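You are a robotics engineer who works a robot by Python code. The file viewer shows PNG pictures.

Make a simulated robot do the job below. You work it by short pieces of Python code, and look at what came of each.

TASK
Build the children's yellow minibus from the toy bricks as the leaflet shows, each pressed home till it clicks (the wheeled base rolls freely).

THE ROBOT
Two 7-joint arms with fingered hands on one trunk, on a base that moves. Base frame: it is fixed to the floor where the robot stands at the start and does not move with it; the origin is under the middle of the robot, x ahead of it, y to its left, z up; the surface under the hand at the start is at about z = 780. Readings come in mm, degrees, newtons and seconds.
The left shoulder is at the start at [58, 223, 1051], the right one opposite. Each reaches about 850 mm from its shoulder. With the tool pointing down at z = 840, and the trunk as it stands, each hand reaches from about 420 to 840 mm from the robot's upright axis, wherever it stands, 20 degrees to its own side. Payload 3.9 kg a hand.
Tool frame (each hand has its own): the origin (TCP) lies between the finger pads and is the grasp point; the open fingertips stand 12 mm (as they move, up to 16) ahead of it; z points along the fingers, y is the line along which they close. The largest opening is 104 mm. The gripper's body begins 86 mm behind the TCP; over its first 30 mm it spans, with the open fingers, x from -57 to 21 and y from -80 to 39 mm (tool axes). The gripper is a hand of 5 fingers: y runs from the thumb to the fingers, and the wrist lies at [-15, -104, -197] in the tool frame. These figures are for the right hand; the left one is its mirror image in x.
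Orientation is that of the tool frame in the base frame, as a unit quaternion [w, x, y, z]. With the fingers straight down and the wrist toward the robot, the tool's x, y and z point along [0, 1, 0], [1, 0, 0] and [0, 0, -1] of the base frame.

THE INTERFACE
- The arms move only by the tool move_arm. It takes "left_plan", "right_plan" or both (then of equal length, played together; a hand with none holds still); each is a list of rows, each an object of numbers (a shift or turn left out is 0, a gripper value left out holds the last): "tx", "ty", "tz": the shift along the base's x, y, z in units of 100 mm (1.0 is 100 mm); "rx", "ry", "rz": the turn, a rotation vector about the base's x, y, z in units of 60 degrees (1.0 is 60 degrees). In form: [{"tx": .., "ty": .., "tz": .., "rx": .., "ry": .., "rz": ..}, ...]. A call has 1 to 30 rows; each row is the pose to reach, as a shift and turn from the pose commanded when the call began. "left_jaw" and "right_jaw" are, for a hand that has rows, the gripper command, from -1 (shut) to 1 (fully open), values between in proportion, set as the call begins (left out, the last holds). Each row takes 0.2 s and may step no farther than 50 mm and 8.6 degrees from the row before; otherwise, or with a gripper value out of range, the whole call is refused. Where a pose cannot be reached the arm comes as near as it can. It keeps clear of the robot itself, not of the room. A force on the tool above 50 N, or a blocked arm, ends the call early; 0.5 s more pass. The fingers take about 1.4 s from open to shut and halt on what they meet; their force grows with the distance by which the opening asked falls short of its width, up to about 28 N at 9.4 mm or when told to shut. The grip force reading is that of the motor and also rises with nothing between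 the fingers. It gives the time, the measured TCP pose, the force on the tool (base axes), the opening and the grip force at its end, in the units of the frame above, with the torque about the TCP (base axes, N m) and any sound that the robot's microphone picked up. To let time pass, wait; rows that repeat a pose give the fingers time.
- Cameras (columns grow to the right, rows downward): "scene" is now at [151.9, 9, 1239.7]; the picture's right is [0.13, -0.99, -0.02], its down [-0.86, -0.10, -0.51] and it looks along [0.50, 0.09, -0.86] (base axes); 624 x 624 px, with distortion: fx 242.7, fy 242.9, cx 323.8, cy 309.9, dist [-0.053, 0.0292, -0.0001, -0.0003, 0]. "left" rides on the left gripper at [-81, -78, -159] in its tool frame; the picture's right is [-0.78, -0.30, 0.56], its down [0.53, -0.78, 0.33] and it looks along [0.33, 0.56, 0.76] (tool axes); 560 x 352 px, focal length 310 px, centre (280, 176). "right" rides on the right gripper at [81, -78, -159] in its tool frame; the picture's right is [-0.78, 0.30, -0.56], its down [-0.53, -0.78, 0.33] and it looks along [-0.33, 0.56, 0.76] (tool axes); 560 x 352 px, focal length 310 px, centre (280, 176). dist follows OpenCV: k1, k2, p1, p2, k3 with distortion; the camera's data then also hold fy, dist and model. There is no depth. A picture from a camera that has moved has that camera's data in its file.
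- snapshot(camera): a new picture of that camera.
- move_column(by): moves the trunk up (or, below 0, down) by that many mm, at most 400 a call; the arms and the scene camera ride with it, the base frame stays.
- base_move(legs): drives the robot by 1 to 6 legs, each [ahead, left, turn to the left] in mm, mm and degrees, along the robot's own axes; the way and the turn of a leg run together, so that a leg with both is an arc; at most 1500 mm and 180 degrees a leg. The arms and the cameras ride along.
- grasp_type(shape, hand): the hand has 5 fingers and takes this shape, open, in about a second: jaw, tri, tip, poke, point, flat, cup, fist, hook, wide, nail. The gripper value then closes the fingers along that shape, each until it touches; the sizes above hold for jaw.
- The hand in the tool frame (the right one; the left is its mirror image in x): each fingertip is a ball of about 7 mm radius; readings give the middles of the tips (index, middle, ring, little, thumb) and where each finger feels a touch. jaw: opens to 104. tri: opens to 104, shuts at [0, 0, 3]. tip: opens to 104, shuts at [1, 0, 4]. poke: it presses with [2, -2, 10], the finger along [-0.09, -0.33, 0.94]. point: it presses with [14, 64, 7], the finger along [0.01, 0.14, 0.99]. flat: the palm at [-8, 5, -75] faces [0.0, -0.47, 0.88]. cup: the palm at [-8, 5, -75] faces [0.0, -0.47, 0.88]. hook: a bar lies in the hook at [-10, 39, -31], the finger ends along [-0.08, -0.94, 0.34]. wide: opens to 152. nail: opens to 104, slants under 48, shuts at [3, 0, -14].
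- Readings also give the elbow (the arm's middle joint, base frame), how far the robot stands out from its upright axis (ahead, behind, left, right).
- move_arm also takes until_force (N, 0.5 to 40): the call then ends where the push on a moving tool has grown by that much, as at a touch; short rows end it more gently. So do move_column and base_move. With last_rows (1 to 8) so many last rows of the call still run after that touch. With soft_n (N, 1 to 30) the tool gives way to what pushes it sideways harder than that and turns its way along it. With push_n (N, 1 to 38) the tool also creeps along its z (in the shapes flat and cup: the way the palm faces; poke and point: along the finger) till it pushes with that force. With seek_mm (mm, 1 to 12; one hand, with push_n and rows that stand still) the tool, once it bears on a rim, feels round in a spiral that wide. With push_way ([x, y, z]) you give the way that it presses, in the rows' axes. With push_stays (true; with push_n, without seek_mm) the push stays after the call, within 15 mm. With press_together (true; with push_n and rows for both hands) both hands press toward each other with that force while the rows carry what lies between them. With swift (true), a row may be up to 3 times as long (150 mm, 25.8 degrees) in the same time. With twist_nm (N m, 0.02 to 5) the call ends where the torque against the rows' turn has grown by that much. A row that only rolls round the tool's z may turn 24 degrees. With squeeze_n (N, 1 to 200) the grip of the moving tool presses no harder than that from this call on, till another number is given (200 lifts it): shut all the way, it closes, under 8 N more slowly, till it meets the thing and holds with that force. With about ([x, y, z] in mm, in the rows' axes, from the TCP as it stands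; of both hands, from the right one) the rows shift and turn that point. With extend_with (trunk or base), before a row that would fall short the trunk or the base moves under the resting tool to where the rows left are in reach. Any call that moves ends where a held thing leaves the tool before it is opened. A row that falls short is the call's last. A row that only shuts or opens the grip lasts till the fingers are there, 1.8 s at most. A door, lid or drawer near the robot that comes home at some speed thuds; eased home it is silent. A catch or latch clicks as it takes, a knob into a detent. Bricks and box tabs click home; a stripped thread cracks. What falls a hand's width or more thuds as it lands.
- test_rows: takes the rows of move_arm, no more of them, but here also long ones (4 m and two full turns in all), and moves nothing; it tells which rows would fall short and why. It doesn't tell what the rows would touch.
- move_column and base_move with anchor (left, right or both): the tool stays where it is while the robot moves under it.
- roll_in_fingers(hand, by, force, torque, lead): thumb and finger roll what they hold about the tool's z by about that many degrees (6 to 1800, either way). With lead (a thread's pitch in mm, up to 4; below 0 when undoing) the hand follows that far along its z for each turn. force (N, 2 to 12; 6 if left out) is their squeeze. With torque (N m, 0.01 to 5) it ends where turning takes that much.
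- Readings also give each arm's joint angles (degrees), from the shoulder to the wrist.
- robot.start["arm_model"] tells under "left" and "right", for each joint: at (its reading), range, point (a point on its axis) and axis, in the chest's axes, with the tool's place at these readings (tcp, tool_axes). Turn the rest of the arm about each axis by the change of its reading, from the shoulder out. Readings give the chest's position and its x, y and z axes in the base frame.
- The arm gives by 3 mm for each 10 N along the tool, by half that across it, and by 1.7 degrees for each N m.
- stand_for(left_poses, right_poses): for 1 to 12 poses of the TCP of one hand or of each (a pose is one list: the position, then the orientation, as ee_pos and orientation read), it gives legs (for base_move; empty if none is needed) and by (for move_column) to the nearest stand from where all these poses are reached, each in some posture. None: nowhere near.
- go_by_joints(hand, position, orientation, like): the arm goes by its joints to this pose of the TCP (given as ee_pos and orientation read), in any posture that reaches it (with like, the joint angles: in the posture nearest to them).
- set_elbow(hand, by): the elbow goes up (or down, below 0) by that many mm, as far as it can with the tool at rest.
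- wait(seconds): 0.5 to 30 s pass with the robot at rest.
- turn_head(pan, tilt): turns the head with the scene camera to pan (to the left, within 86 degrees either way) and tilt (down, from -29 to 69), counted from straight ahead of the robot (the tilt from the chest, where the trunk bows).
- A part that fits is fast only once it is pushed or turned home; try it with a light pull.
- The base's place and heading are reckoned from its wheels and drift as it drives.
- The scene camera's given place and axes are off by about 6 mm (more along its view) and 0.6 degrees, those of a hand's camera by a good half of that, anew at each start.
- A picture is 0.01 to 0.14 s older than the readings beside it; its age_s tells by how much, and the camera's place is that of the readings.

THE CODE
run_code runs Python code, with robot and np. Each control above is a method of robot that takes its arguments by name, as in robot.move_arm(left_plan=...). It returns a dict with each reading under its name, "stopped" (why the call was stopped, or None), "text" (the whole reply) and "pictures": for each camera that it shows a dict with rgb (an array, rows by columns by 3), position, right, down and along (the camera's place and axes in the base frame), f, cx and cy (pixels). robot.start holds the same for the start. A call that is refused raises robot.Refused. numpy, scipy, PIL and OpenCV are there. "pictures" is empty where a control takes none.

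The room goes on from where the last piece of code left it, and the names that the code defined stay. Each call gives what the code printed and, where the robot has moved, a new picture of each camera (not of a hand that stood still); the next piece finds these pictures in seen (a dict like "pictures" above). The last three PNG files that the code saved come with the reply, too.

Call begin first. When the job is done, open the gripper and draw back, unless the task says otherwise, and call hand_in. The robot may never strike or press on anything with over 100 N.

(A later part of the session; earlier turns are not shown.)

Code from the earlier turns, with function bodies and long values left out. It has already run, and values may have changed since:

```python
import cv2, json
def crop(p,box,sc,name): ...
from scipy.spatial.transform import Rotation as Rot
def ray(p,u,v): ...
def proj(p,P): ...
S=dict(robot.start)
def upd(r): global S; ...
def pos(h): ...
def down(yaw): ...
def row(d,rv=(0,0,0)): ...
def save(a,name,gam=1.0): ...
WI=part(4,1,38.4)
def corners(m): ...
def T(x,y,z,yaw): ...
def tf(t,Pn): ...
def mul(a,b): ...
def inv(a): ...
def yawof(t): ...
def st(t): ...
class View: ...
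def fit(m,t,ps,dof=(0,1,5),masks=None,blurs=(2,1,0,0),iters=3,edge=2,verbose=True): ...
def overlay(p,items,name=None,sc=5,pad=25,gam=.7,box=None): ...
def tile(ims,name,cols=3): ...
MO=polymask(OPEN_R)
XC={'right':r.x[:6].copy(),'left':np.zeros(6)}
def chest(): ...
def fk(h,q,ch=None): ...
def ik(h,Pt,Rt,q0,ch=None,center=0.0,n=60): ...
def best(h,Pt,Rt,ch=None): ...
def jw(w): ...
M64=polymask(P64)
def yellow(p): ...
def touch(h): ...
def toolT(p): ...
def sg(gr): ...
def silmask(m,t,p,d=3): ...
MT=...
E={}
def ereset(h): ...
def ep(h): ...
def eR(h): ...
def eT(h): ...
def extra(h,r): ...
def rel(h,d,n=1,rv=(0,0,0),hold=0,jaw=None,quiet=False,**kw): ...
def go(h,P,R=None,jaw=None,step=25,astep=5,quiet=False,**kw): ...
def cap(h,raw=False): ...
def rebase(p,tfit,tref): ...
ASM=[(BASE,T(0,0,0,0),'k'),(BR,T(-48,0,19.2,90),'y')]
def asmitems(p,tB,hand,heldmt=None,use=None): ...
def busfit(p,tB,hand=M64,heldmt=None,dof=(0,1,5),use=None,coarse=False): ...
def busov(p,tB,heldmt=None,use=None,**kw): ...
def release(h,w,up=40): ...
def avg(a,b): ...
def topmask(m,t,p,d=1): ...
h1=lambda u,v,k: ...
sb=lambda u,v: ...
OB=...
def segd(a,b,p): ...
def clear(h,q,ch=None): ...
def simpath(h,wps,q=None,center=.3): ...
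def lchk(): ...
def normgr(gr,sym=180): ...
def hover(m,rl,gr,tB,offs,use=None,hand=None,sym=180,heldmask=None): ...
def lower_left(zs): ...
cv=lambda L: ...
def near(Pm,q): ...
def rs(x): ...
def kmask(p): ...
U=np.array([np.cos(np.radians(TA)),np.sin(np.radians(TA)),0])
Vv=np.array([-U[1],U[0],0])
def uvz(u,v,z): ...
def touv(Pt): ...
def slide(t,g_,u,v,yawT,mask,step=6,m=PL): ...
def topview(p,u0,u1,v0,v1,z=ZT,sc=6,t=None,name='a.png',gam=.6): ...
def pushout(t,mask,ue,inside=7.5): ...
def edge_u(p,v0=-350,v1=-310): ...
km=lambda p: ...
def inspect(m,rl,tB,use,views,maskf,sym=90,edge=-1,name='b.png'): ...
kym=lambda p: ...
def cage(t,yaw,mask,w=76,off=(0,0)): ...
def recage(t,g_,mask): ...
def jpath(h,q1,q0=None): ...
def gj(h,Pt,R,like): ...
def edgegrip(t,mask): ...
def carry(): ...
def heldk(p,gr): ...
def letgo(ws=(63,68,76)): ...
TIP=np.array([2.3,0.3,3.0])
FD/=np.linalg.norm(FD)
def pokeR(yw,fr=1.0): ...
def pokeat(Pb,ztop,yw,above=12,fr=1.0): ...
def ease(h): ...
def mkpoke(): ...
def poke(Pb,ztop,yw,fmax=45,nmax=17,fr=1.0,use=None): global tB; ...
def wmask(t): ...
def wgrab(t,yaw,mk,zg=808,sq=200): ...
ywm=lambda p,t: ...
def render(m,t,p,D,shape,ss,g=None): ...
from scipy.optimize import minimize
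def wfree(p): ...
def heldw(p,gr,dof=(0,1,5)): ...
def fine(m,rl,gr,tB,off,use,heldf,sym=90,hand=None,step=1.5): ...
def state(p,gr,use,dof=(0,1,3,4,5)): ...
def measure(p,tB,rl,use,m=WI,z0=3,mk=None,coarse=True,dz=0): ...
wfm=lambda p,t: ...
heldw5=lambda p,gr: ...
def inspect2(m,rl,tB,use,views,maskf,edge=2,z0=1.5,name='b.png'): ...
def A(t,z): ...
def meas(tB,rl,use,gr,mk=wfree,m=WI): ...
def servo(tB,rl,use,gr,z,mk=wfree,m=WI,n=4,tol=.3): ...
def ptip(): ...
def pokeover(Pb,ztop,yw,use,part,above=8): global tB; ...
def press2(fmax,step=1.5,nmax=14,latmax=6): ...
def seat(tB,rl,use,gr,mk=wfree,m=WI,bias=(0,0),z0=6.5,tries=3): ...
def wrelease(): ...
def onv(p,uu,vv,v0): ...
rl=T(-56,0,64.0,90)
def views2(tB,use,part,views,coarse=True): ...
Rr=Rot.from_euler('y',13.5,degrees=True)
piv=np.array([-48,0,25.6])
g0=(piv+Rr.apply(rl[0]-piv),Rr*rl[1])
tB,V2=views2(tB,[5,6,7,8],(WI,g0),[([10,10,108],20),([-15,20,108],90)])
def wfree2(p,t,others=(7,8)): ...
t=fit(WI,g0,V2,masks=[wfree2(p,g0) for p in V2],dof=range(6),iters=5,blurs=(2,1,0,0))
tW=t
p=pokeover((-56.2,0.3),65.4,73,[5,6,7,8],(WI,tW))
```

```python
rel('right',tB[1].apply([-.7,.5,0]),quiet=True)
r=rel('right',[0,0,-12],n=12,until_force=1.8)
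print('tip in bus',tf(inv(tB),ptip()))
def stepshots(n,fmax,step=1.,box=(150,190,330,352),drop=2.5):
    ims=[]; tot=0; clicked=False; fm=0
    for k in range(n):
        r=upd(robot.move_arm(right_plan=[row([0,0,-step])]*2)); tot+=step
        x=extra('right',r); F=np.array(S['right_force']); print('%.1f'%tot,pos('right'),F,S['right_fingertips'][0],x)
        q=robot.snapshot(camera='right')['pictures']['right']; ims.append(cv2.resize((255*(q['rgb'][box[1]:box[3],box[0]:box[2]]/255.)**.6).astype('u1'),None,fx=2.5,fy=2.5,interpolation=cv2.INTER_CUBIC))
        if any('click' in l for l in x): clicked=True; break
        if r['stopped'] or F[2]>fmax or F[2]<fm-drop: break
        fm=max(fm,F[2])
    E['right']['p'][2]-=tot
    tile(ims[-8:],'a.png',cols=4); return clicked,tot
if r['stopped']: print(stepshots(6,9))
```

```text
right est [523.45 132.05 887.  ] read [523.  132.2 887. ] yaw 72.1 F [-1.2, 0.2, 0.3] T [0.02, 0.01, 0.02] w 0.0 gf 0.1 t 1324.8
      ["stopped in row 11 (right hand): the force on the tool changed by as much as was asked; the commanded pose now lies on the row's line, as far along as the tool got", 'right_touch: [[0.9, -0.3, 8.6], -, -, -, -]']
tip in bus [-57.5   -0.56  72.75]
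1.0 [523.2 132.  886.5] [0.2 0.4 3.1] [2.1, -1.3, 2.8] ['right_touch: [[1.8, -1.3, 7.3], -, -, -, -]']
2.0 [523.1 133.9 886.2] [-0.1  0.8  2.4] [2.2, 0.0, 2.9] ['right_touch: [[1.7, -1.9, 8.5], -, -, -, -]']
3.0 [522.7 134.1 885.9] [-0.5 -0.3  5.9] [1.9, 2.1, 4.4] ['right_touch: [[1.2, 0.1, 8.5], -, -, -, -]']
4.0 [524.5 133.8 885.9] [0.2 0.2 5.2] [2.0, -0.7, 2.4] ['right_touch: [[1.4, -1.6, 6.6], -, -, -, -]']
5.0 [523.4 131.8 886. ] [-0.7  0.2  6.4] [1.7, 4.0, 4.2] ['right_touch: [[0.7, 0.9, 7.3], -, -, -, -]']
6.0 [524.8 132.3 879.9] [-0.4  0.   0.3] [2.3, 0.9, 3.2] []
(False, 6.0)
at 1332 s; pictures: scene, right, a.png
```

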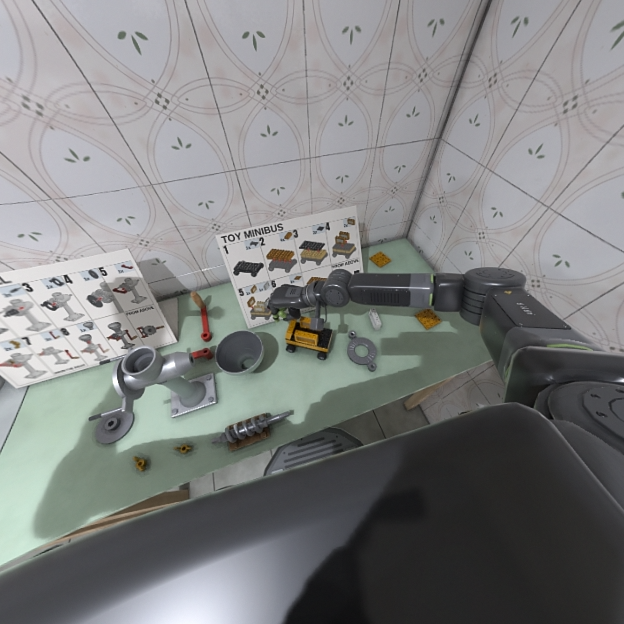

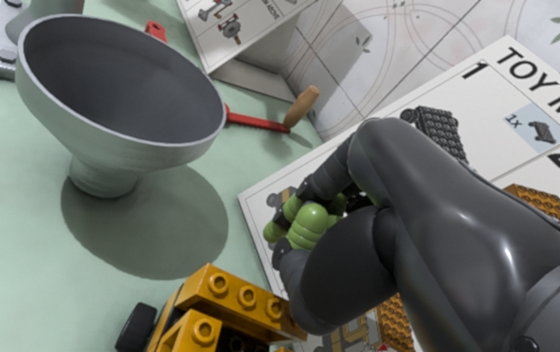

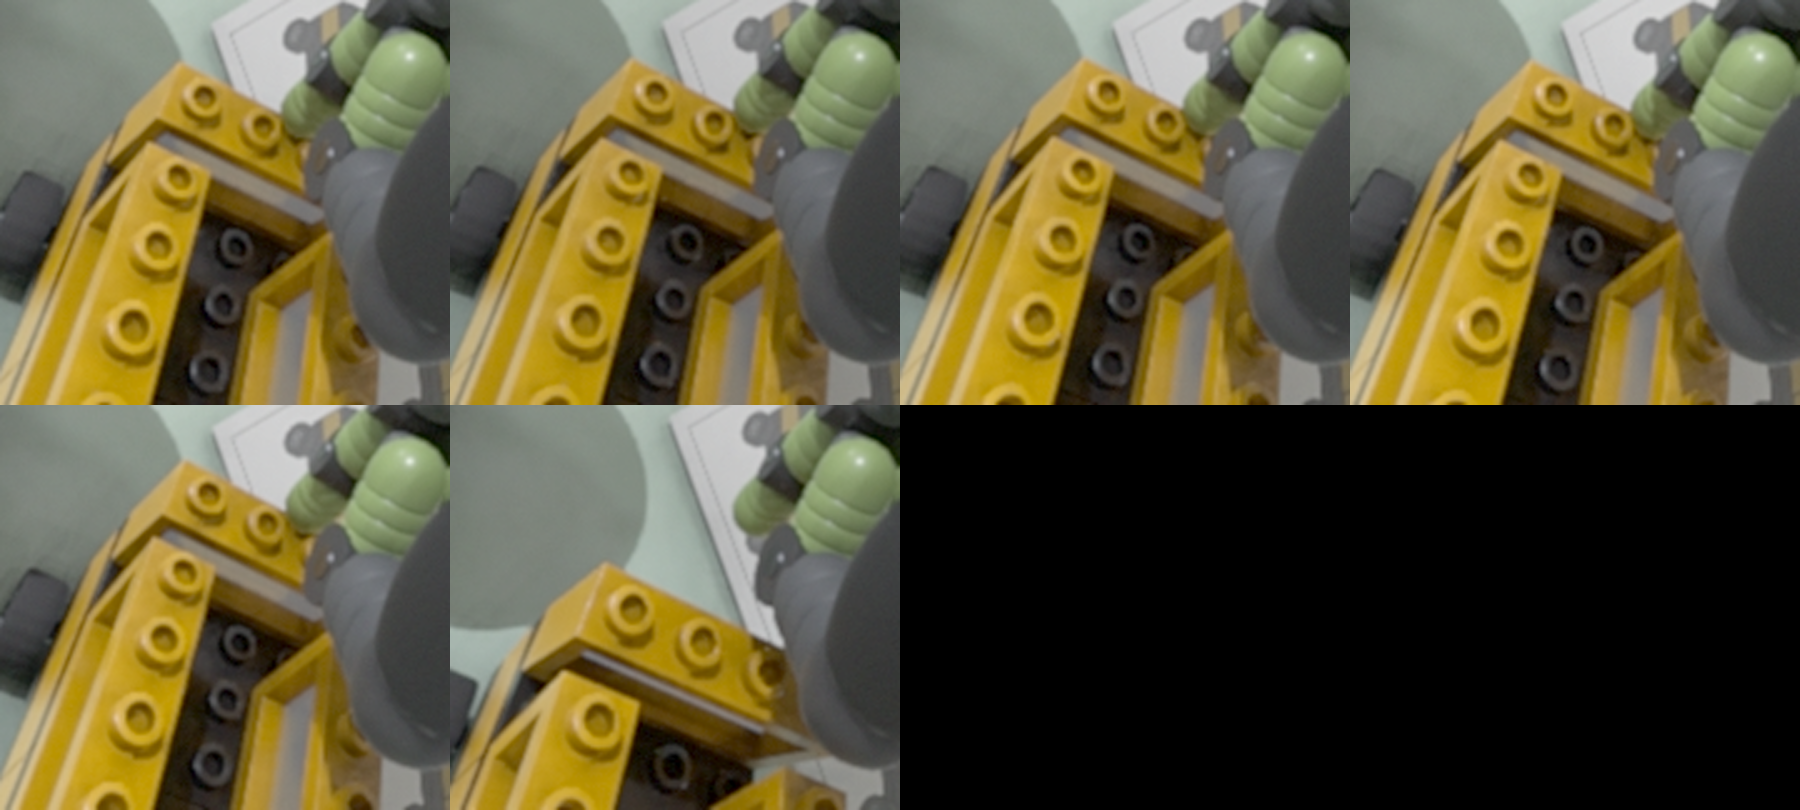

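```python
ereset('right')
rel('right',[0,0,35],n=7,until_force=3,quiet=True)
upd(robot.grasp_type(shape='tip',hand='right')); rel('right',[0,0,0],hold=2,jaw=jw(84),quiet=True)
go('right',tf(tB,[20,20,108]),down(73),step=8,astep=4,quiet=True)
p=cap('right')
def busfind(p,tB,use,part,rng=range(-10,50,4)):
    out=[]
    for dx in rng:
        t0=mul(tB,T(dx,0,0,0)); its=asmitems(p,t0,M64&MO,(part[0],mul(t0,part[1])),use); q=0;n=0
        for m,r_,mk,e in its:
            try: v=View(m,mul(t0,r_),p,1.5,wfree(p)|~yellow(p)&M64&MO if False else M64&MO,edge=3); v.res(mul(t0,r_),rew=True); q+=v.q*v.mask.sum(); n+=v.mask.sum()
            except Exception as ex: pass
        out.append((q/max(n,1),dx))
    print(np.round(sorted(out)[::-1][:4],2)); return mul(tB,T(max(out)[1],0,0,0))
t0=busfind(p,tB,[7,8],(WI,tW)); tB=busfit(p,t0,hand=M64&MO,heldmt=(WI,mul(t0,tW)),use=[5,6,7,8],coarse=True)
save(busov(p,tB,(WI,mul(tB,tW)),use=[6,7,8],sc=4),'a.png')
```

```text
[[ 0.68 38.  ]
 [ 0.5  42.  ]
 [ 0.5  34.  ]
 [ 0.49 22.  ]]
asm p=[494.19  43.32 811.6 ] yaw=-106.75 up=[ 0. -0.] q ['0.54/1345', '0.72/5609', '0.72/3665', '0.77/3753']
at 1339 s; pictures: scene, right, a.png
```

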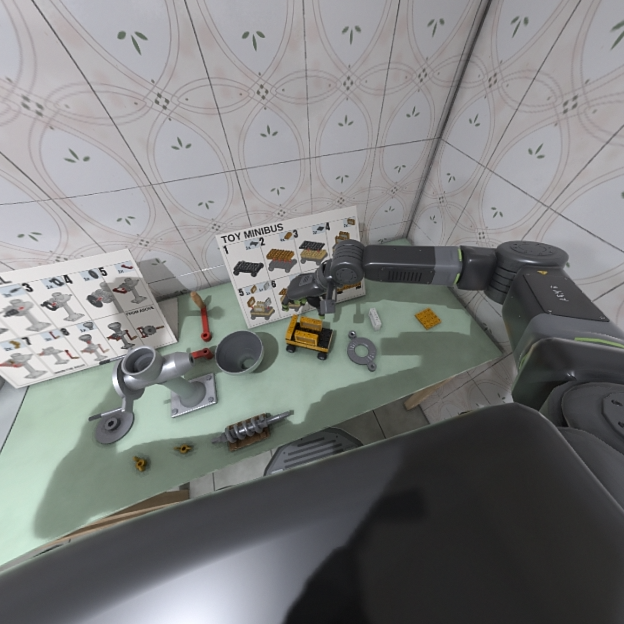

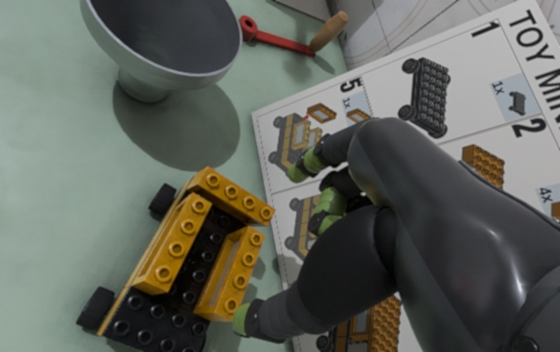

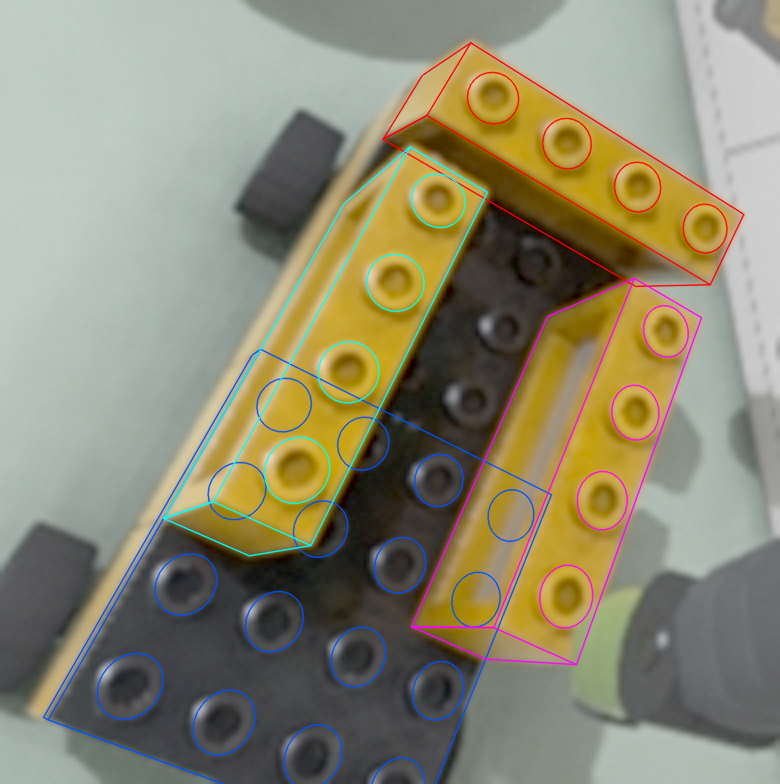

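```python
R=down(yawof(tB)+90)
go('right',tf(tB,[-30,0,110]),down(yawof(tB)+120),step=10,astep=4,quiet=True)
go('right',tf(tB,[-56,0.6,90]),R,step=8,astep=4,quiet=True)
rel('right',[0,0,0],hold=2,jaw=jw(80),quiet=True)
def locw(tB,tW,dof=(0,1,5)):
    p=cap('right'); t0=mul(tB,tW); th=fit(WI,t0,p,masks=[wfree(p)],blurs=(2,1,0,0),dof=dof); tB2=mul(th,inv(tW)); return T(*tB2[0][:2],811.6,yawof(tB2)),p,th
tB,p,th=locw(tB,tW); print(st(tB))
r=go('right',tf(tB,[-56,0.6,62]),down(yawof(tB)+90),step=3,until_force=2)
tB,p,th=locw(tB,tW); print(st(tB))
r=go('right',tf(tB,[-56,0.6,45]),down(yawof(tB)+90),step=2,until_force=1.5)
if not r['stopped']: r=go('right',tf(tB,[-56,0.6,36.5]),down(yawof(tB)+90),step=1.2,until_force=1.5)
tB,p,th=locw(tB,tW); print(st(tB),'tcp in bus',tf(inv(tB),ep('right')),touch('right'))
overlay(p,[(WI,th)],'a.png',sc=5,gam=.6,pad=50)
```

```text
fit p=[506.45  88.08 875.19] yaw=-16.37 up=[ -3.96 -12.24] q ['0.76']
p=[492.86  42.54 811.6 ] yaw=-106.26 up=[ 0. -0.]
right est [509.11  96.09 873.6 ] read [509.1  96.  873.6] yaw -16.3 F [0.2, -0.1, -0.3] T [-0.02, 0.01, 0.03] w 81.1 gf 0.1 t 1348.1
fit p=[505.84  88.85 875.19] yaw=-16.14 up=[ -3.92 -12.26] q ['0.75']
p=[492.43  43.26 811.6 ] yaw=-106.04 up=[ 0. -0.]
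right est [508.63  97.   857.6 ] read [509.   97.4 857.6] yaw -16.1 F [-0.1, 0.7, -0.2] T [0.0, 0.01, 0.01] w 81.1 gf 0.0 t 1350.7
      ["stopped in row 9 (right hand): the force on the tool changed by as much as was asked; the commanded pose now lies on the row's line, as far along as the tool got"]
fit p=[506.32  88.11 875.19] yaw=-16.12 up=[ -3.91 -12.26] q ['0.82']
p=[492.92  42.51 811.6 ] yaw=-106.02 up=[ 0. -0.] tcp in bus [-56.8    0.35  45.97] []
at 1351 s; pictures: scene, right, a.png
```

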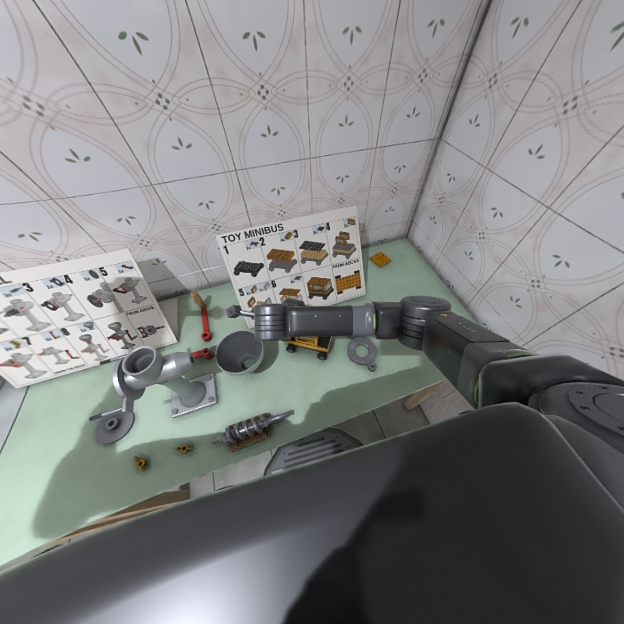

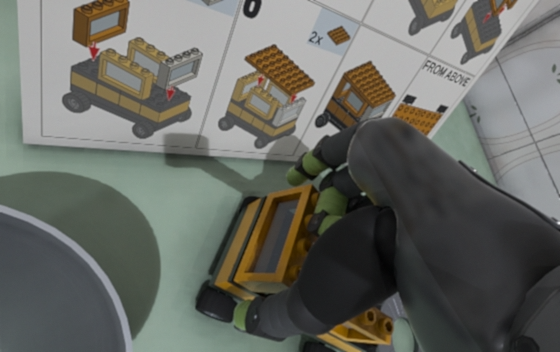

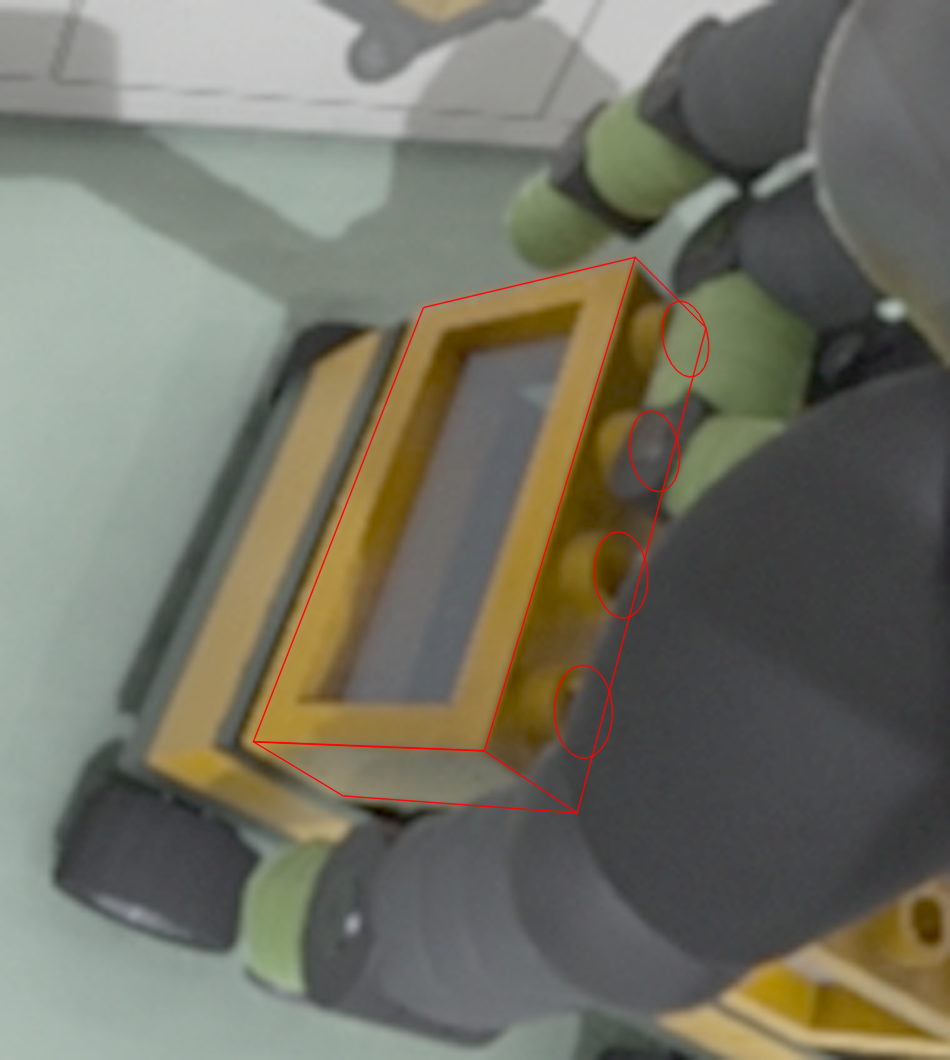

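```python
uv=np.vstack([proj(p,tf(th,corners(WI)))]); u0,v0=np.clip(uv.min(0)-50,0,None).astype(int)
d=ray(p,u0+(652+.5)/5-.5,v0+(453+.5)/5-.5); tt=inv(toolT(p)); o=tf(tt,p['position']); d=tt[1].apply(d)
for x in (-3,-1,1): print('pin in tool',o+d*(x-o[0])/d[0])
r=rel('right',[0,0,-1.5],n=1,hold=3); print(S['right_mean force'],S['right_fingertips'])
```

```text
pin in tool [ -3.    0.9 -32.5]
pin in tool [ -1.    -0.98 -35.49]
pin in tool [  1.    -2.86 -38.47]
right est [508.85  97.09 856.42] read [508.5  97.4 857.1] yaw -16.1 F [1.5, 0.0, 1.8] T [-0.06, -0.05, 0.04] w 81.1 gf 0.0 t 1351.6
      ['right_touch: [-, [-9.1, 26.0, -22.6], -, -, -]']
[0.52, 0.07, 2.67] [[-0.1, 47.2, 3.8], [-9.5, -4.0, -47.3], [-24.6, -7.9, -55.0], [-36.2, -8.7, -62.0], [0.1, -47.7, 3.4]]
at 1352 s; pictures: scene
```

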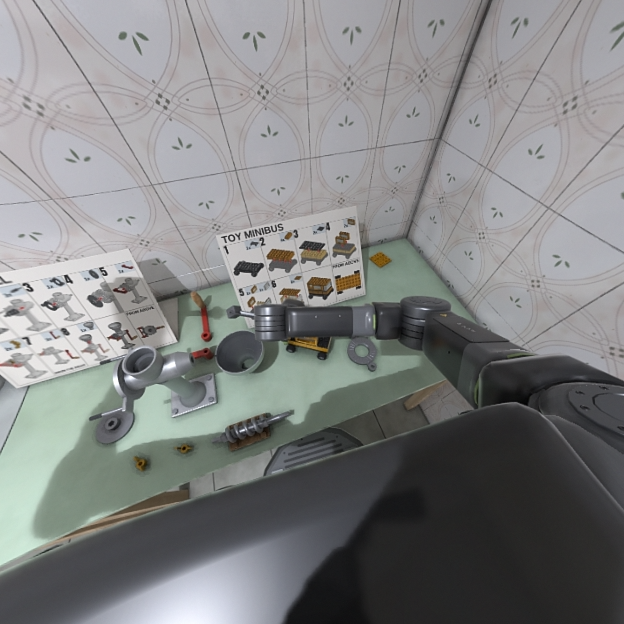

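```python
rel('right',[0,0,50],n=14,quiet=True)
print(XC,MT['left'][0],S['left_joint angles'],S['left_elbow'],pos('left'),S['left_shape'],S['trunk travel left (down, up)'])
for yw in (-16,-106): print(yw,best('left',tf(tB,[-56,0,55]),down(yw)))
```

```text
{'right': array([-0.07,  0.04,  0.89, -0.14, -0.03,  0.03]), 'left': array([0., 0., 0., 0., 0., 0.])} [ -81.2  -78.4 -158.6] [124.9, 85.5, -73.2, 103.9, 101.0, -102.2, 10.5] [-0.9, 570.7, 1295.3] [ 299.9  522.4 1328.2] tri [-380.0, 11.0]
-16 (array([ 47.81,  20.5 , -75.53,  99.2 ,  24.04, -67.49,  48.63]), np.float64(9.04008535643881e-14), np.float64(43.50217926638197), array([ 247.3 ,  393.87, 1057.72]))
-106 (array([ 57.81,  11.88, -71.44,  64.26,  92.85, -74.56, -76.27]), np.float64(1.5212466130369133e-13), np.float64(34.879155818484115), array([ 298.79,  356.43, 1097.31]))
at 1355 s; pictures: scene, right
```

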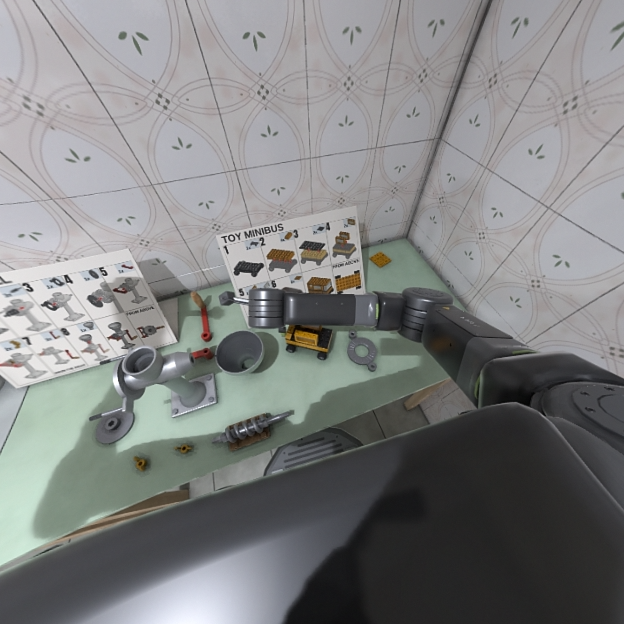

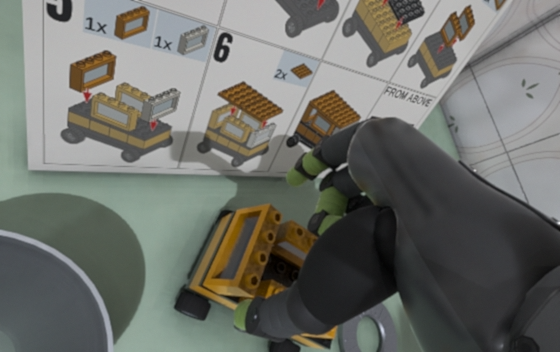

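```python
print(OB)
FDL=FD*[-1,1,1]; TIPL=TIP*[-1,1,1]
def pokeRL(yw,fr=1.0):
    ax=np.cross(FDL,[0,0,1]); an=np.arcsin(np.linalg.norm(ax)); ax/=np.linalg.norm(ax)
    return down(yw)*Rot.from_rotvec(ax*an*fr)
def simR(h,wps,q=None,center=.3):
    q=np.array(S[h+'_joint angles'] if q is None else q,float); P0=ep(h); R0_=eR(h)
    for Pt,R1 in wps:
        Pt=np.array(Pt,float); rv=(R1*R0_.inv()).as_rotvec(); cl=[]
        for u in np.linspace(0,1,9)[1:]:
            q,e,mg,el=ik(h,P0+(Pt-P0)*u,Rot.from_rotvec(rv*u)*R0_,q,center=center,n=20); cl.append(clear(h,q))
        print(Pt.round(),q.round(),'err %.1f mg %.0f'%(e,mg),'elbow',el.round(),'clear',np.min(cl,0)); P0,R0_=Pt,R1
Pg=tf(tB,[-44,0,77])
for yw in (-50,-75,-106):
    print(yw); simR('left',[([420,300,1200],down(-30)),([480,150,1030],pokeRL(yw)),(Pg,pokeRL(yw))])
Rh=Rot.from_rotvec(tB[1].apply([0,1,0])*30,degrees=True)*down(yawof(tB)+90); print(Rh.apply([0,0,-1]),tB[1].apply([1,0,0]))
print(best('right',tf(tB,[48,0,18]),Rh))
```

```text
[(array([377.54, 316.63, 951.49]), 20), (array([ 340.,  375., 1010.]), 40), (array([352., 330., 970.]), 35), (array([325., 425., 970.]), 65), (array([370., 505., 970.]), 5), (array([252., 470., 968.]), 5), (array([268., 415., 968.]), 10), (array([390., 445., 968.]), 10), (array([424., 227., 860.]), 65)]
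-50
[ 420.  300. 1200.] [ 98.  64. -72. 121.  95. -74.  18.] err 0.0 mg 23 elbow [ 133.  563. 1292.] clear [256 259 260 191 290]
[ 480.  150. 1030.] [ 58.  47. -67. 115.  75. -41.  -0.] err 0.0 mg 29 elbow [ 192.  514. 1145.] clear [107  57 111 115 152]
[505.  85. 889.] [ 40.  29. -64.  97.  61. -36. -11.] err 0.0 mg 47 elbow [ 198.  432. 1043.] clear [ 17 -39  43  35  89]
-75
[ 420.  300. 1200.] [ 98.  64. -72. 121.  95. -74.  18.] err 0.0 mg 23 elbow [ 133.  563. 1292.] clear [256 259 260 191 290]
[ 480.  150. 1030.] [ 54.  37. -55.  98. 102. -63. -42.] err 0.0 mg 46 elbow [ 220.  477. 1113.] clear [ 55  36 133 129 121]
[505.  85. 889.] [ 40.  20. -52.  80.  89. -60. -55.] err 0.0 mg 43 elbow [ 224.  390. 1034.] clear [ -5 -52  58  44  64]
-106
[ 420.  300. 1200.] [ 98.  64. -72. 121.  95. -74.  18.] err 0.0 mg 23 elbow [ 133.  563. 1292.] clear [256 259 260 191 290]
[ 480.  150. 1030.] [ 63.  24. -59.  74. 117. -89. -71.] err 0.0 mg 26 elbow [ 283.  425. 1136.] clear [ 40  36 170 135 129]
[505.  85. 889.] [ 55.   8. -60.  50. 106. -85. -88.] err 0.0 mg 30 elbow [ 298.  335. 1085.] clear [-11 -15  96  60  67]
[-0.14 -0.48  0.87] [-0.28 -0.96  0.  ]
(array([ -1.76,  28.3 , -36.15, 117.09,  -8.67, -61.54,  87.8 ]), np.float64(5.16478520523446e-13), np.float64(26.912956341457118), array([ 171.2 , -327.11,  972.78]))
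at 1355 s; pictures: none, as the robot has not moved
```

```python
def nullscan(h,Pt,Rt,q0,ch=None,pr=True):
    out=[]
    q=ik(h,Pt,Rt,q0,ch)[0]
    for sgn in (1,-1):
        qq=q.copy(); nprev=None
        for k in range(14):
            p_,R_,pts,ax=fk(h,qq,ch); J=np.vstack([np.cross(ax,p_-pts).T/300,ax.T]); n=np.linalg.svd(J)[2][-1]
            if nprev is None: n=n*sgn
            elif n@nprev<0: n=-n
            nprev=n; qq,e,mg,el=ik(h,Pt,Rt,qq+n*15,ch,n=15)
            if e>1 or mg<3: break
            out.append((el[2],qq.round(),int(mg),el.round(),clear(h,qq,ch)))
    out.sort(key=lambda o:o[0])
    if pr:
        for o in out[::2]: print('  ',*o[1:])
    return out
for yw in (-60,-90):
    print(yw); nullscan('left',Pg,pokeRL(yw),[40,20,-52,80,89,-60,-55])
cp0,cR0=chest()
for dv in (-80,-150):
    ch=(cp0+Vv*dv,cR0); print('base shift',dv); q,e,mg,el=ik('left',Pg,pokeRL(-75),[40,20,-52,80,89,-60,-55],ch,center=.3); print(q.round(),el.round(),clear('left',q,ch))
```

```text
-60
   [ 17.  -6. -10.  91.  47. -82. -55.] 16 [158. 234. 960.] [117, 4, 47, 37, 76]
   [ 16. -14.  -3.  91.  40. -87. -61.] 9 [160. 195. 965.] [134, 17, 47, 37, 76]
   [ 25.  14. -35.  91.  65. -62. -41.] 37 [172. 348. 982.] [41, -30, 47, 37, 76]
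   [ 42.  28. -63.  91.  80. -41. -32.] 50 [ 210.  426. 1049.] [9, -48, 47, 37, 76]
   [ 56.  31. -83.  91.  91. -27. -30.] 53 [ 240.  450. 1102.] [29, -33, 47, 37, 76]
   [  68.   31. -101.   91.  105.  -16.  -35.] 46 [ 268.  455. 1153.] [63, -8, 47, 37, 76]
   [  76.   29. -112.   91.  126.   -9.  -49.] 35 [ 285.  450. 1184.] [88, 7, 47, 37, 76]
   [  79.   28. -117.   91.  148.   -7.  -68.] 16 [ 293.  445. 1199.] [101, 15, 47, 37, 76]
-90
   [  33.   -8.   -8.   67.   54. -101.  -78.] 14 [ 235.  240. 1003.] [51, 3, 75, 52, 60]
   [  32.  -14.    1.   67.   45. -105.  -82.] 9 [ 237.  212. 1007.] [68, 19, 75, 52, 60]
   [  33.  -19.    9.   67.   36. -109.  -87.] 3 [ 240.  187. 1015.] [87, 34, 75, 52, 60]
   [ 42.  11. -44.  67.  89. -78. -71.] 34 [ 249.  347. 1034.] [-7, -38, 75, 52, 60]
   [ 56.  19. -73.  67. 115. -62. -75.] 42 [ 276.  394. 1092.] [0, -29, 75, 52, 60]
   [ 66.  21. -91.  67. 133. -54. -81.] 31 [ 296.  405. 1135.] [30, 1, 75, 52, 60]
   [  75.   19. -108.   67.  153.  -48.  -91.] 11 [ 314.  402. 1175.] [64, 31, 75, 52, 60]
base shift -80
[ 35.  29. -45.  84.  94. -65. -61.] [ 207.  353. 1033.] [21, -29, 58, 44, 64]
base shift -150
[ 32.  36. -39.  85.  99. -70. -67.] [ 197.  316. 1041.] [52, -10, 58, 44, 64]
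at 1355 s; pictures: none, as the robot has not moved
```

```python
bx,by,bh=S['robot x, y, heading']; print(touv([bx,by,0]),S['stands out'])
def chat(du,dv,dh):
    Rz=Rot.from_euler('z',dh,degrees=True).as_matrix(); b=np.array([bx,by,0.]); return Rz@(cp0-b)+b+U*du+Vv*dv,Rz@cR0
for du,dv,dh in [(0,0,0),(0,-100,0),(0,-180,0),(0,-180,15),(-80,-180,0),(0,-240,10),(0,-240,25)]:
    ch=chat(du,dv,dh)
    for yw in (0,-40,-80):
        q,e,mg,el=ik('left',Pg,pokeRL(yw),[40,20,-52,80,89,-60,-55],ch,center=.3); o=nullscan('left',Pg,pokeRL(yw),q,ch,pr=False); o=[x for x in o if x[2]>15]
        b=max(o,key=lambda x:min(x[4][:2])) if o else None
        print((du,dv,dh),yw,'nat',clear('left',q,ch)[:2],el.round(),'best',b[4][:2] if b else None,b[3] if b else None)
    q,e,mg,el=ik('right',tf(tB,[48,0,18]),Rh,[10,30,-50,110,0,-60,85],ch,center=.3); print('    right err %.1f mg %.0f elbow v %.0f'%(e,mg,touv(el)[1]),'shoulder v %.0f'%touv(fk('right',q,ch)[2][1])[1])
```

```text
[80.97  3.65  0.  ] [493.0, 310.0, 612.0, 340.0]
(0, 0, 0) 0 nat [94, 70] [129. 316. 957.] best [175, 98] [ 83. 241. 940.]
(0, 0, 0) -40 nat [34, -12] [ 165.  403. 1004.] best [120, 28] [ 307.  433. 1226.]
(0, 0, 0) -80 nat [-8, -51] [ 234.  381. 1037.] best [66, 14] [ 297.  426. 1168.]
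    right err 0.0 mg 27 elbow v -353 shoulder v -216
(0, -100, 0) 0 nat [151, 97] [ 92. 268. 958.] best [249, 100] [ 57. 140. 937.]
(0, -100, 0) -40 nat [71, 4] [ 140.  370. 1029.] best [194, 43] [122. 140. 942.]
(0, -100, 0) -80 nat [24, -24] [ 217.  340. 1041.] best [71, 18] [ 274.  390. 1173.]
    right err 0.0 mg 32 elbow v -376 shoulder v -316
(0, -180, 0) 0 nat [184, 100] [ 71. 239. 980.] best [275, 100] [ 59.  68. 938.]
(0, -180, 0) -40 nat [112, 20] [ 120.  329. 1057.] best [195, 47] [149.  73. 942.]
(0, -180, 0) -80 nat [54, -1] [ 208.  297. 1052.] best [86, 31] [ 256.  346. 1179.]
    right err 0.0 mg 26 elbow v -404 shoulder v -396
(0, -180, 15) 0 nat [210, 100] [ 61. 211. 975.] best [281, 100] [ 65.  44. 939.]
(0, -180, 15) -40 nat [144, 28] [ 103.  274. 1027.] best [202, 46] [131. 100. 955.]
(0, -180, 15) -80 nat [83, 17] [ 206.  255. 1067.] best [98, 40] [ 237.  297. 1167.]
    right err 0.0 mg 29 elbow v -412 shoulder v -390
(-80, -180, 0) 0 nat [203, 100] [ 62. 220. 986.] best [278, 100] [ 61.  58. 940.]
(-80, -180, 0) -40 nat [147, 29] [ 103.  273. 1038.] best [207, 47] [142.  73. 964.]
(-80, -180, 0) -80 nat [96, 26] [ 207.  238. 1075.] best [105, 45] [ 231.  275. 1160.]
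    right err 0.0 mg 26 elbow v -406 shoulder v -396
(0, -240, 10) 0 nat [226, 100] [ 53. 197. 996.] best [290, 100] [ 84.  -8. 938.]
(0, -240, 10) -40 nat [168, 35] [  98.  243. 1036.] best [201, 48] [165.  42. 953.]
(0, -240, 10) -80 nat [98, 26] [ 206.  234. 1071.] best [111, 49] [ 236.  275. 1171.]
    right err 0.0 mg 22 elbow v -430 shoulder v -454
(0, -240, 25) 0 nat [249, 100] [ 46. 164. 993.] best [290, 100] [ 74.   9. 943.]
(0, -240, 25) -40 nat [193, 41] [  97.  196. 1030.] best [213, 48] [154.  48. 975.]
(0, -240, 25) -80 nat [139, 52] [ 220.  177. 1098.] best [144, 61] [ 231.  203. 1154.]
    right err 0.0 mg 24 elbow v -435 shoulder v -438
at 1355 s; pictures: none, as the robot has not moved
```

```python
def twopose(PI,PT):
    "tool pose putting index and thumb ball centres at bus points PI, PT (midpoint and direction)"
    f=np.array(S['right_fingertips']); ti=np.array([0.1,f[0][1],4.0]); tt=np.array([0.,f[4][1],3.0])
    a=tf(tB,PI); b=tf(tB,PT); dvec=(a-b)/np.linalg.norm(a-b); R0=down(np.degrees(np.arctan2(dvec[1],dvec[0])))
    cur=R0.apply((ti-tt)/np.linalg.norm(ti-tt)); ax=np.cross(cur,dvec); R=Rot.from_rotvec(ax)*R0
    return (a+b)/2-R.apply((ti+tt)/2),R
def tipsb():
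    f=np.array(S['right_fingertips']); return tf(inv(tB),tf(eT('right'),f[0])),tf(inv(tB),tf(eT('right'),f[4]))
PI=np.array([-44.3,0.2,73.8]); PT=np.array([16,-24,74.7]); w0=np.linalg.norm(PI-PT)-14; print(w0)
go('right',tf(tB,[-14,-12,105]),down(yawof(tB)+158),step=10,astep=4,quiet=True)
rel('right',[0,0,0],hold=3,jaw=jw(w0-.5),squeeze_n=200); print(S['right_fingertips'])
Pa,Ra=twopose(PI,PT); go('right',Pa+[0,0,14],Ra,step=5,quiet=True)
p=cap('right'); tB=busfit(p,tB,heldmt=(WI,mul(tB,tW)),use=[6,7,8],coarse=True)
Pa,Ra=twopose(PI,PT); go('right',Pa+[0,0,6],Ra,step=2,until_force=2,quiet=True)
p=cap('right'); tB=busfit(p,tB,heldmt=(WI,mul(tB,tW)),use=[6,7,8]); print(tipsb())
save(busov(p,tB,(WI,mul(tB,tW)),use=[7,8],sc=5,pad=25),'a.png')
```

```text
50.98107416779135
right est [486.39  57.8  917.87] read [487.2  57.7 917.9] yaw 51.9 F [-0.5, 0.2, 0.2] T [-0.01, -0.03, 0.01] w 50.3 gf 0.1 t 1360.5
[[-0.8, 31.9, 3.7], [-9.5, -4.0, -47.3], [-24.6, -7.9, -55.0], [-36.4, -8.6, -61.4], [0.6, -32.8, 2.9]]
asm p=[494.66  44.04 811.6 ] yaw=-107.07 up=[ 0. -0.] q ['0.81/2339', '0.59/2062', '0.80/4173']
asm p=[494.15  44.46 811.6 ] yaw=-107.02 up=[ 0. -0.] q ['0.77/2145', '0.59/1951', '0.79/4445']
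(array([-43.83,   0.9 ,  79.86]), array([ 15.64, -24.62,  80.71]))
at 1363 s; pictures: scene, right, a.png
```

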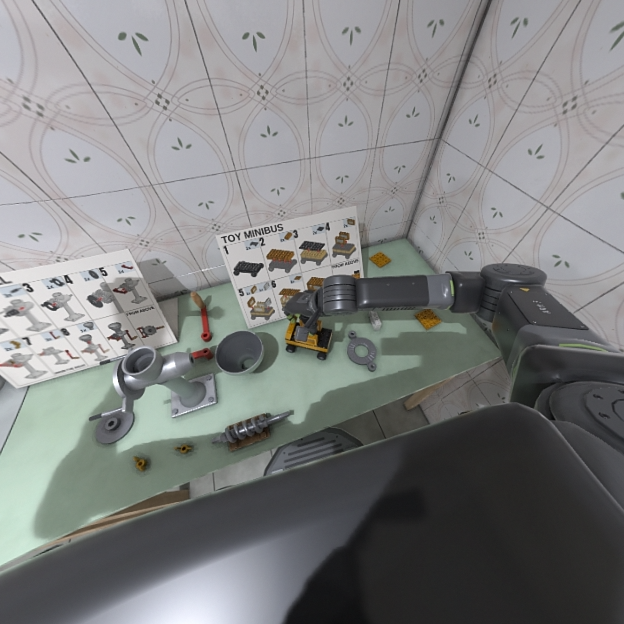

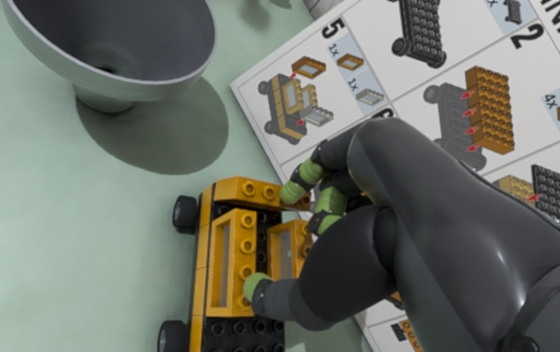

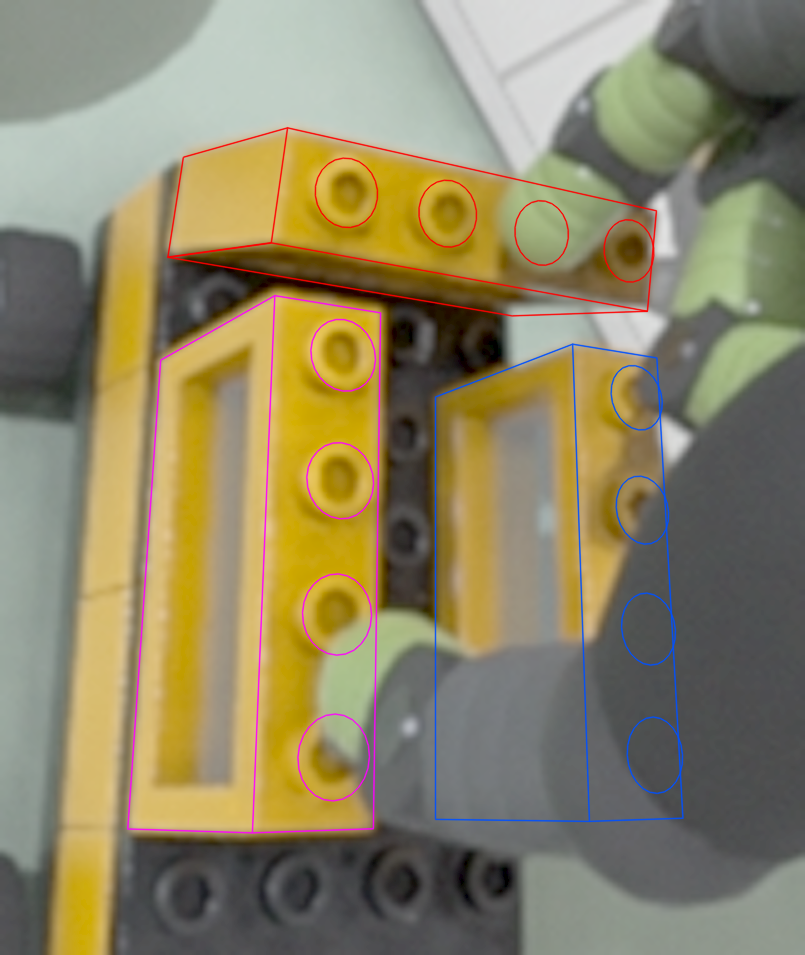

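```python
def split(n=1):
    R=eR('right'); f=np.array(S['right_fingertips']); ri=R.apply(f[0]+[0,0,6]); rt=R.apply(f[4]+[0,0,6]); ex=R.apply([1,0,0]); z=np.array([0,0,1.])
    F=np.array(S['right_force']); Tq=np.array(S['right_ft_torque'])*1000; Fh=np.r_[F[:2],0]
    tq=Tq@ex-np.cross((ri+rt)/2,Fh)@ex; a=np.cross(ri,z)@ex; b=np.cross(rt,z)@ex
    Fi=(tq-b*F[2])/(a-b); return Fi,F[2]-Fi
def tstep(dz=0,dtilt=0,dyaw=0,w=None,dxy=(0,0),hold=1):
    "dtilt>0 lowers the index"
    R=eR('right'); ey=R.apply([0,1,0]); ax=np.cross(ey,[0,0,-1.]); ax/=np.linalg.norm(ax)
    d=tB[1].apply([dxy[0],dxy[1],0])+[0,0,dz]; rv=ax*dtilt+[0,0,dyaw]
    a={'right_plan':[row(d,rv)]*(1+hold)}
    if w is not None: a['right_jaw']=jw(w)
    r=upd(robot.move_arm(**a)); e=E['right']; e['p']=e['p']+d; e['R']=Rot.from_rotvec(rv,degrees=True)*e['R']
    x=extra('right',r); f=S['right_fingertips']; print('z %.1f F'%pos('right')[2],S['right_force'],'index %.1f thumb %.1f'%split(),'w',S['right_grip_width'],f[0],f[4],x)
    return any('click' in l for l in x)
r=rel('right',[0,0,-9],n=10,until_force=2)
print(tipsb())
for k in range(6):
    tstep(-1)
    if S['right_force'][2]>7: break
p=cap('right',raw=True); crop(p,(170,150,350,340),5,'a.png')
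```

```text
right est [487.09  61.92 892.7 ] read [486.9  62.3 892.7] yaw 51.0 F [-0.1, -0.8, -0.3] T [0.04, 0.01, -0.02] w 50.1 gf 0.0 t 1364.7
      ["stopped in row 6 (right hand): the force on the tool changed by as much as was asked; the commanded pose now lies on the row's line, as far along as the tool got"]
(array([-43.91,   0.83,  77.35]), array([ 15.56, -24.7 ,  78.25]))
z 892.4 F [-0.6, -0.3, 3.8] index 4.0 thumb -0.2 w 50.1 [-0.8, 31.9, 3.7] [0.6, -32.8, 2.9] ['right_touch: [[-1.8, 34.7, 10.9], -, -, -, -]']
z 891.4 F [-0.8, 0.8, 7.0] index 1.7 thumb 5.3 w 48.2 [-0.4, 31.9, 5.5] [0.6, -32.8, 2.9] ['right_touch: [[-3.2, 35.1, 11.4], -, -, -, [-0.7, -35.6, 12.1]]']
z 891.1 F [-0.2, 0.6, 6.7] index 3.1 thumb 3.6 w 50.9 [-0.2, 32.1, 3.1] [0.6, -32.8, 2.9] ['right_touch: [[-2.2, 35.2, 12.3], -, -, -, [-0.2, -37.0, 12.1]]']
z 891.9 F [0.2, 0.6, 8.8] index 4.4 thumb 4.4 w 50.4 [-0.2, 32.1, 3.1] [-0.1, -34.0, 2.7] ['right_touch: [[-2.4, 35.0, 12.1], -, -, -, [0.4, -36.2, 11.7]]']
at 1369 s; pictures: scene, a.png
```

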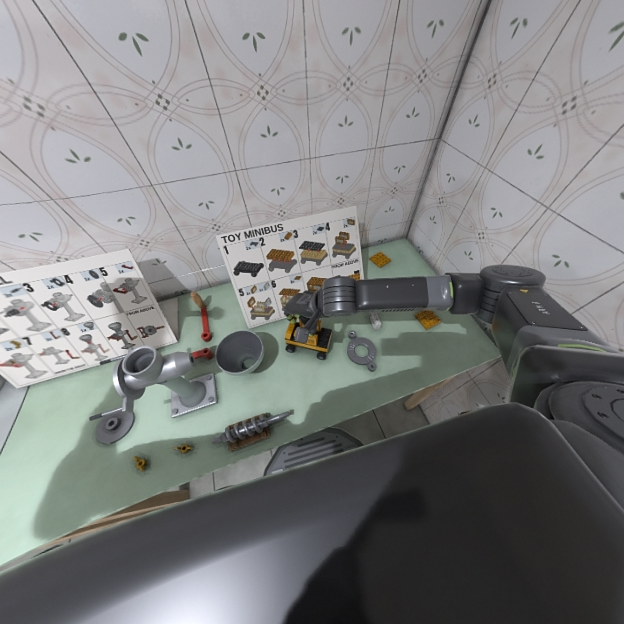

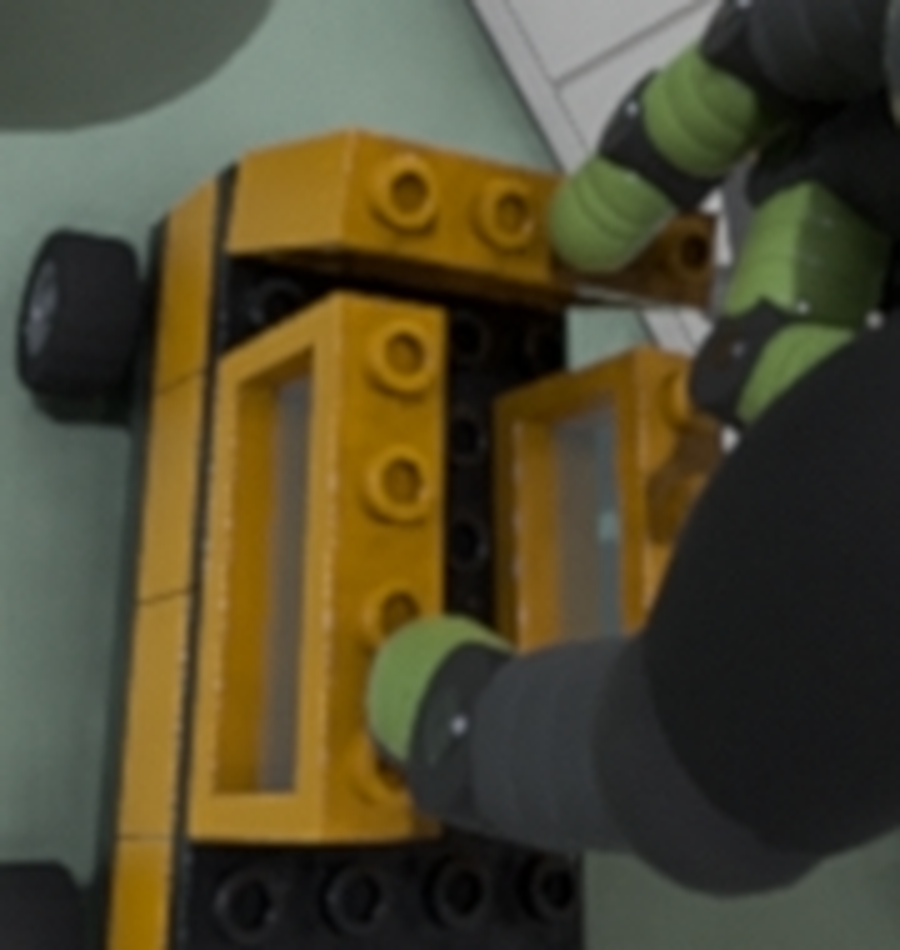

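```python
def lean(tB,tW,use):
    p=cap('right',raw=True); t1=busfit(p,tB,heldmt=(WI,mul(tB,tW)),use=use,dof=(0,1,2,5)); q=rebase(p,t1,T(0,0,0,0))
    mk=wfree2(q,tW)&M64; best_=None
    sgn=np.sign(rl[0][0]); c0=np.r_[rl[0][:2],25.6]
    def pose(an,dz): 
        Rr=Rot.from_euler('y',an,degrees=True); return (c0+[0,0,dz]+Rr.apply(rl[0]-c0),Rr*rl[1])
    a0=np.degrees(tW[1].as_matrix()[0,2])
    for an in np.arange(a0-9,a0+4.1,1.5):
        for dz in (0,1.2,2.4):
            tt=pose(an,dz); v=View(WI,tt,q,1,mk,ss=2); v.res(tt,rew=True)
            if best_ is None or v.q>best_[0]: best_=(v.q,an,dz)
    v=View(WI,pose(*best_[1:]),q,0,mk); v.res(pose(*best_[1:]),rew=True)
    o=minimize(lambda x:np.sum(v.res(pose(*x))**2),best_[1:],method='Nelder-Mead',options={'xatol':.05,'fatol':1,'maxfev':60,'initial_simplex':np.array(best_[1:])+np.array([[0,0],[.8,0],[0,.6]])})
    tW=pose(*o.x); print('   lean %.1f deg, foot %.1f mm, q %.2f'%(o.x[0],o.x[1],v.q))
    return T(*t1[0][:2],811.6,yawof(t1)),tW,overlay(q,[(WI,tW)],sc=4,gam=.6,pad=20)
ims=[]
tB,tW,im=lean(tB,tW,[6,7,8]); ims.append(im)
tstep(-1.5)
for w in (54,57.2):
    c=tstep(0,dyaw=.9,w=w,hold=2)
    tB,tW,im=lean(tB,tW,[6,7,8]); ims.append(im)
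    if c or min(split())<1.5: break
tile(ims,'a.png')
```

```text
asm p=[493.97  46.18 810.97] yaw=-106.95 up=[ 0. -0.] q ['0.75/2006', '0.62/1767', '0.82/4422']
   lean 12.9 deg, foot 0.9 mm, q 0.65
z 891.4 F [0.1, -0.1, 9.7] index 1.7 thumb 8.0 w 52.0 [0.2, 32.5, 3.3] [-0.1, -34.0, 2.7] ['right_touch: [[-2.2, 34.3, 11.2], -, -, -, [-0.9, -38.0, 11.9]]']
z 891.7 F [0.1, -0.1, 11.3] index 3.7 thumb 7.6 w 53.9 [0.0, 34.7, 3.7] [-0.1, -35.0, 3.0] ['right_touch: [[-0.9, 36.9, 11.6], -, -, -, [3.2, -39.6, 11.3]]']
asm p=[495.37  47.3  812.25] yaw=-106.90 up=[ 0. -0.] q ['0.78/2214', '0.62/1993', '0.82/4480']
   lean 14.1 deg, foot 1.3 mm, q 0.63
z 891.6 F [0.5, 0.3, 11.7] index 6.0 thumb 5.7 w 56.2 [0.5, 35.3, 4.7] [-0.3, -35.8, 2.5] ['right_touch: [[-2.2, 37.2, 11.0], -, -, -, [3.0, -39.5, 11.2]]']
asm p=[493.59  46.57 812.47] yaw=-106.88 up=[ 0. -0.] q ['0.70/2430', '0.61/1926', '0.82/4620']
   lean 13.9 deg, foot 2.6 mm, q 0.64
at 1374 s; pictures: scene, right, a.png
```

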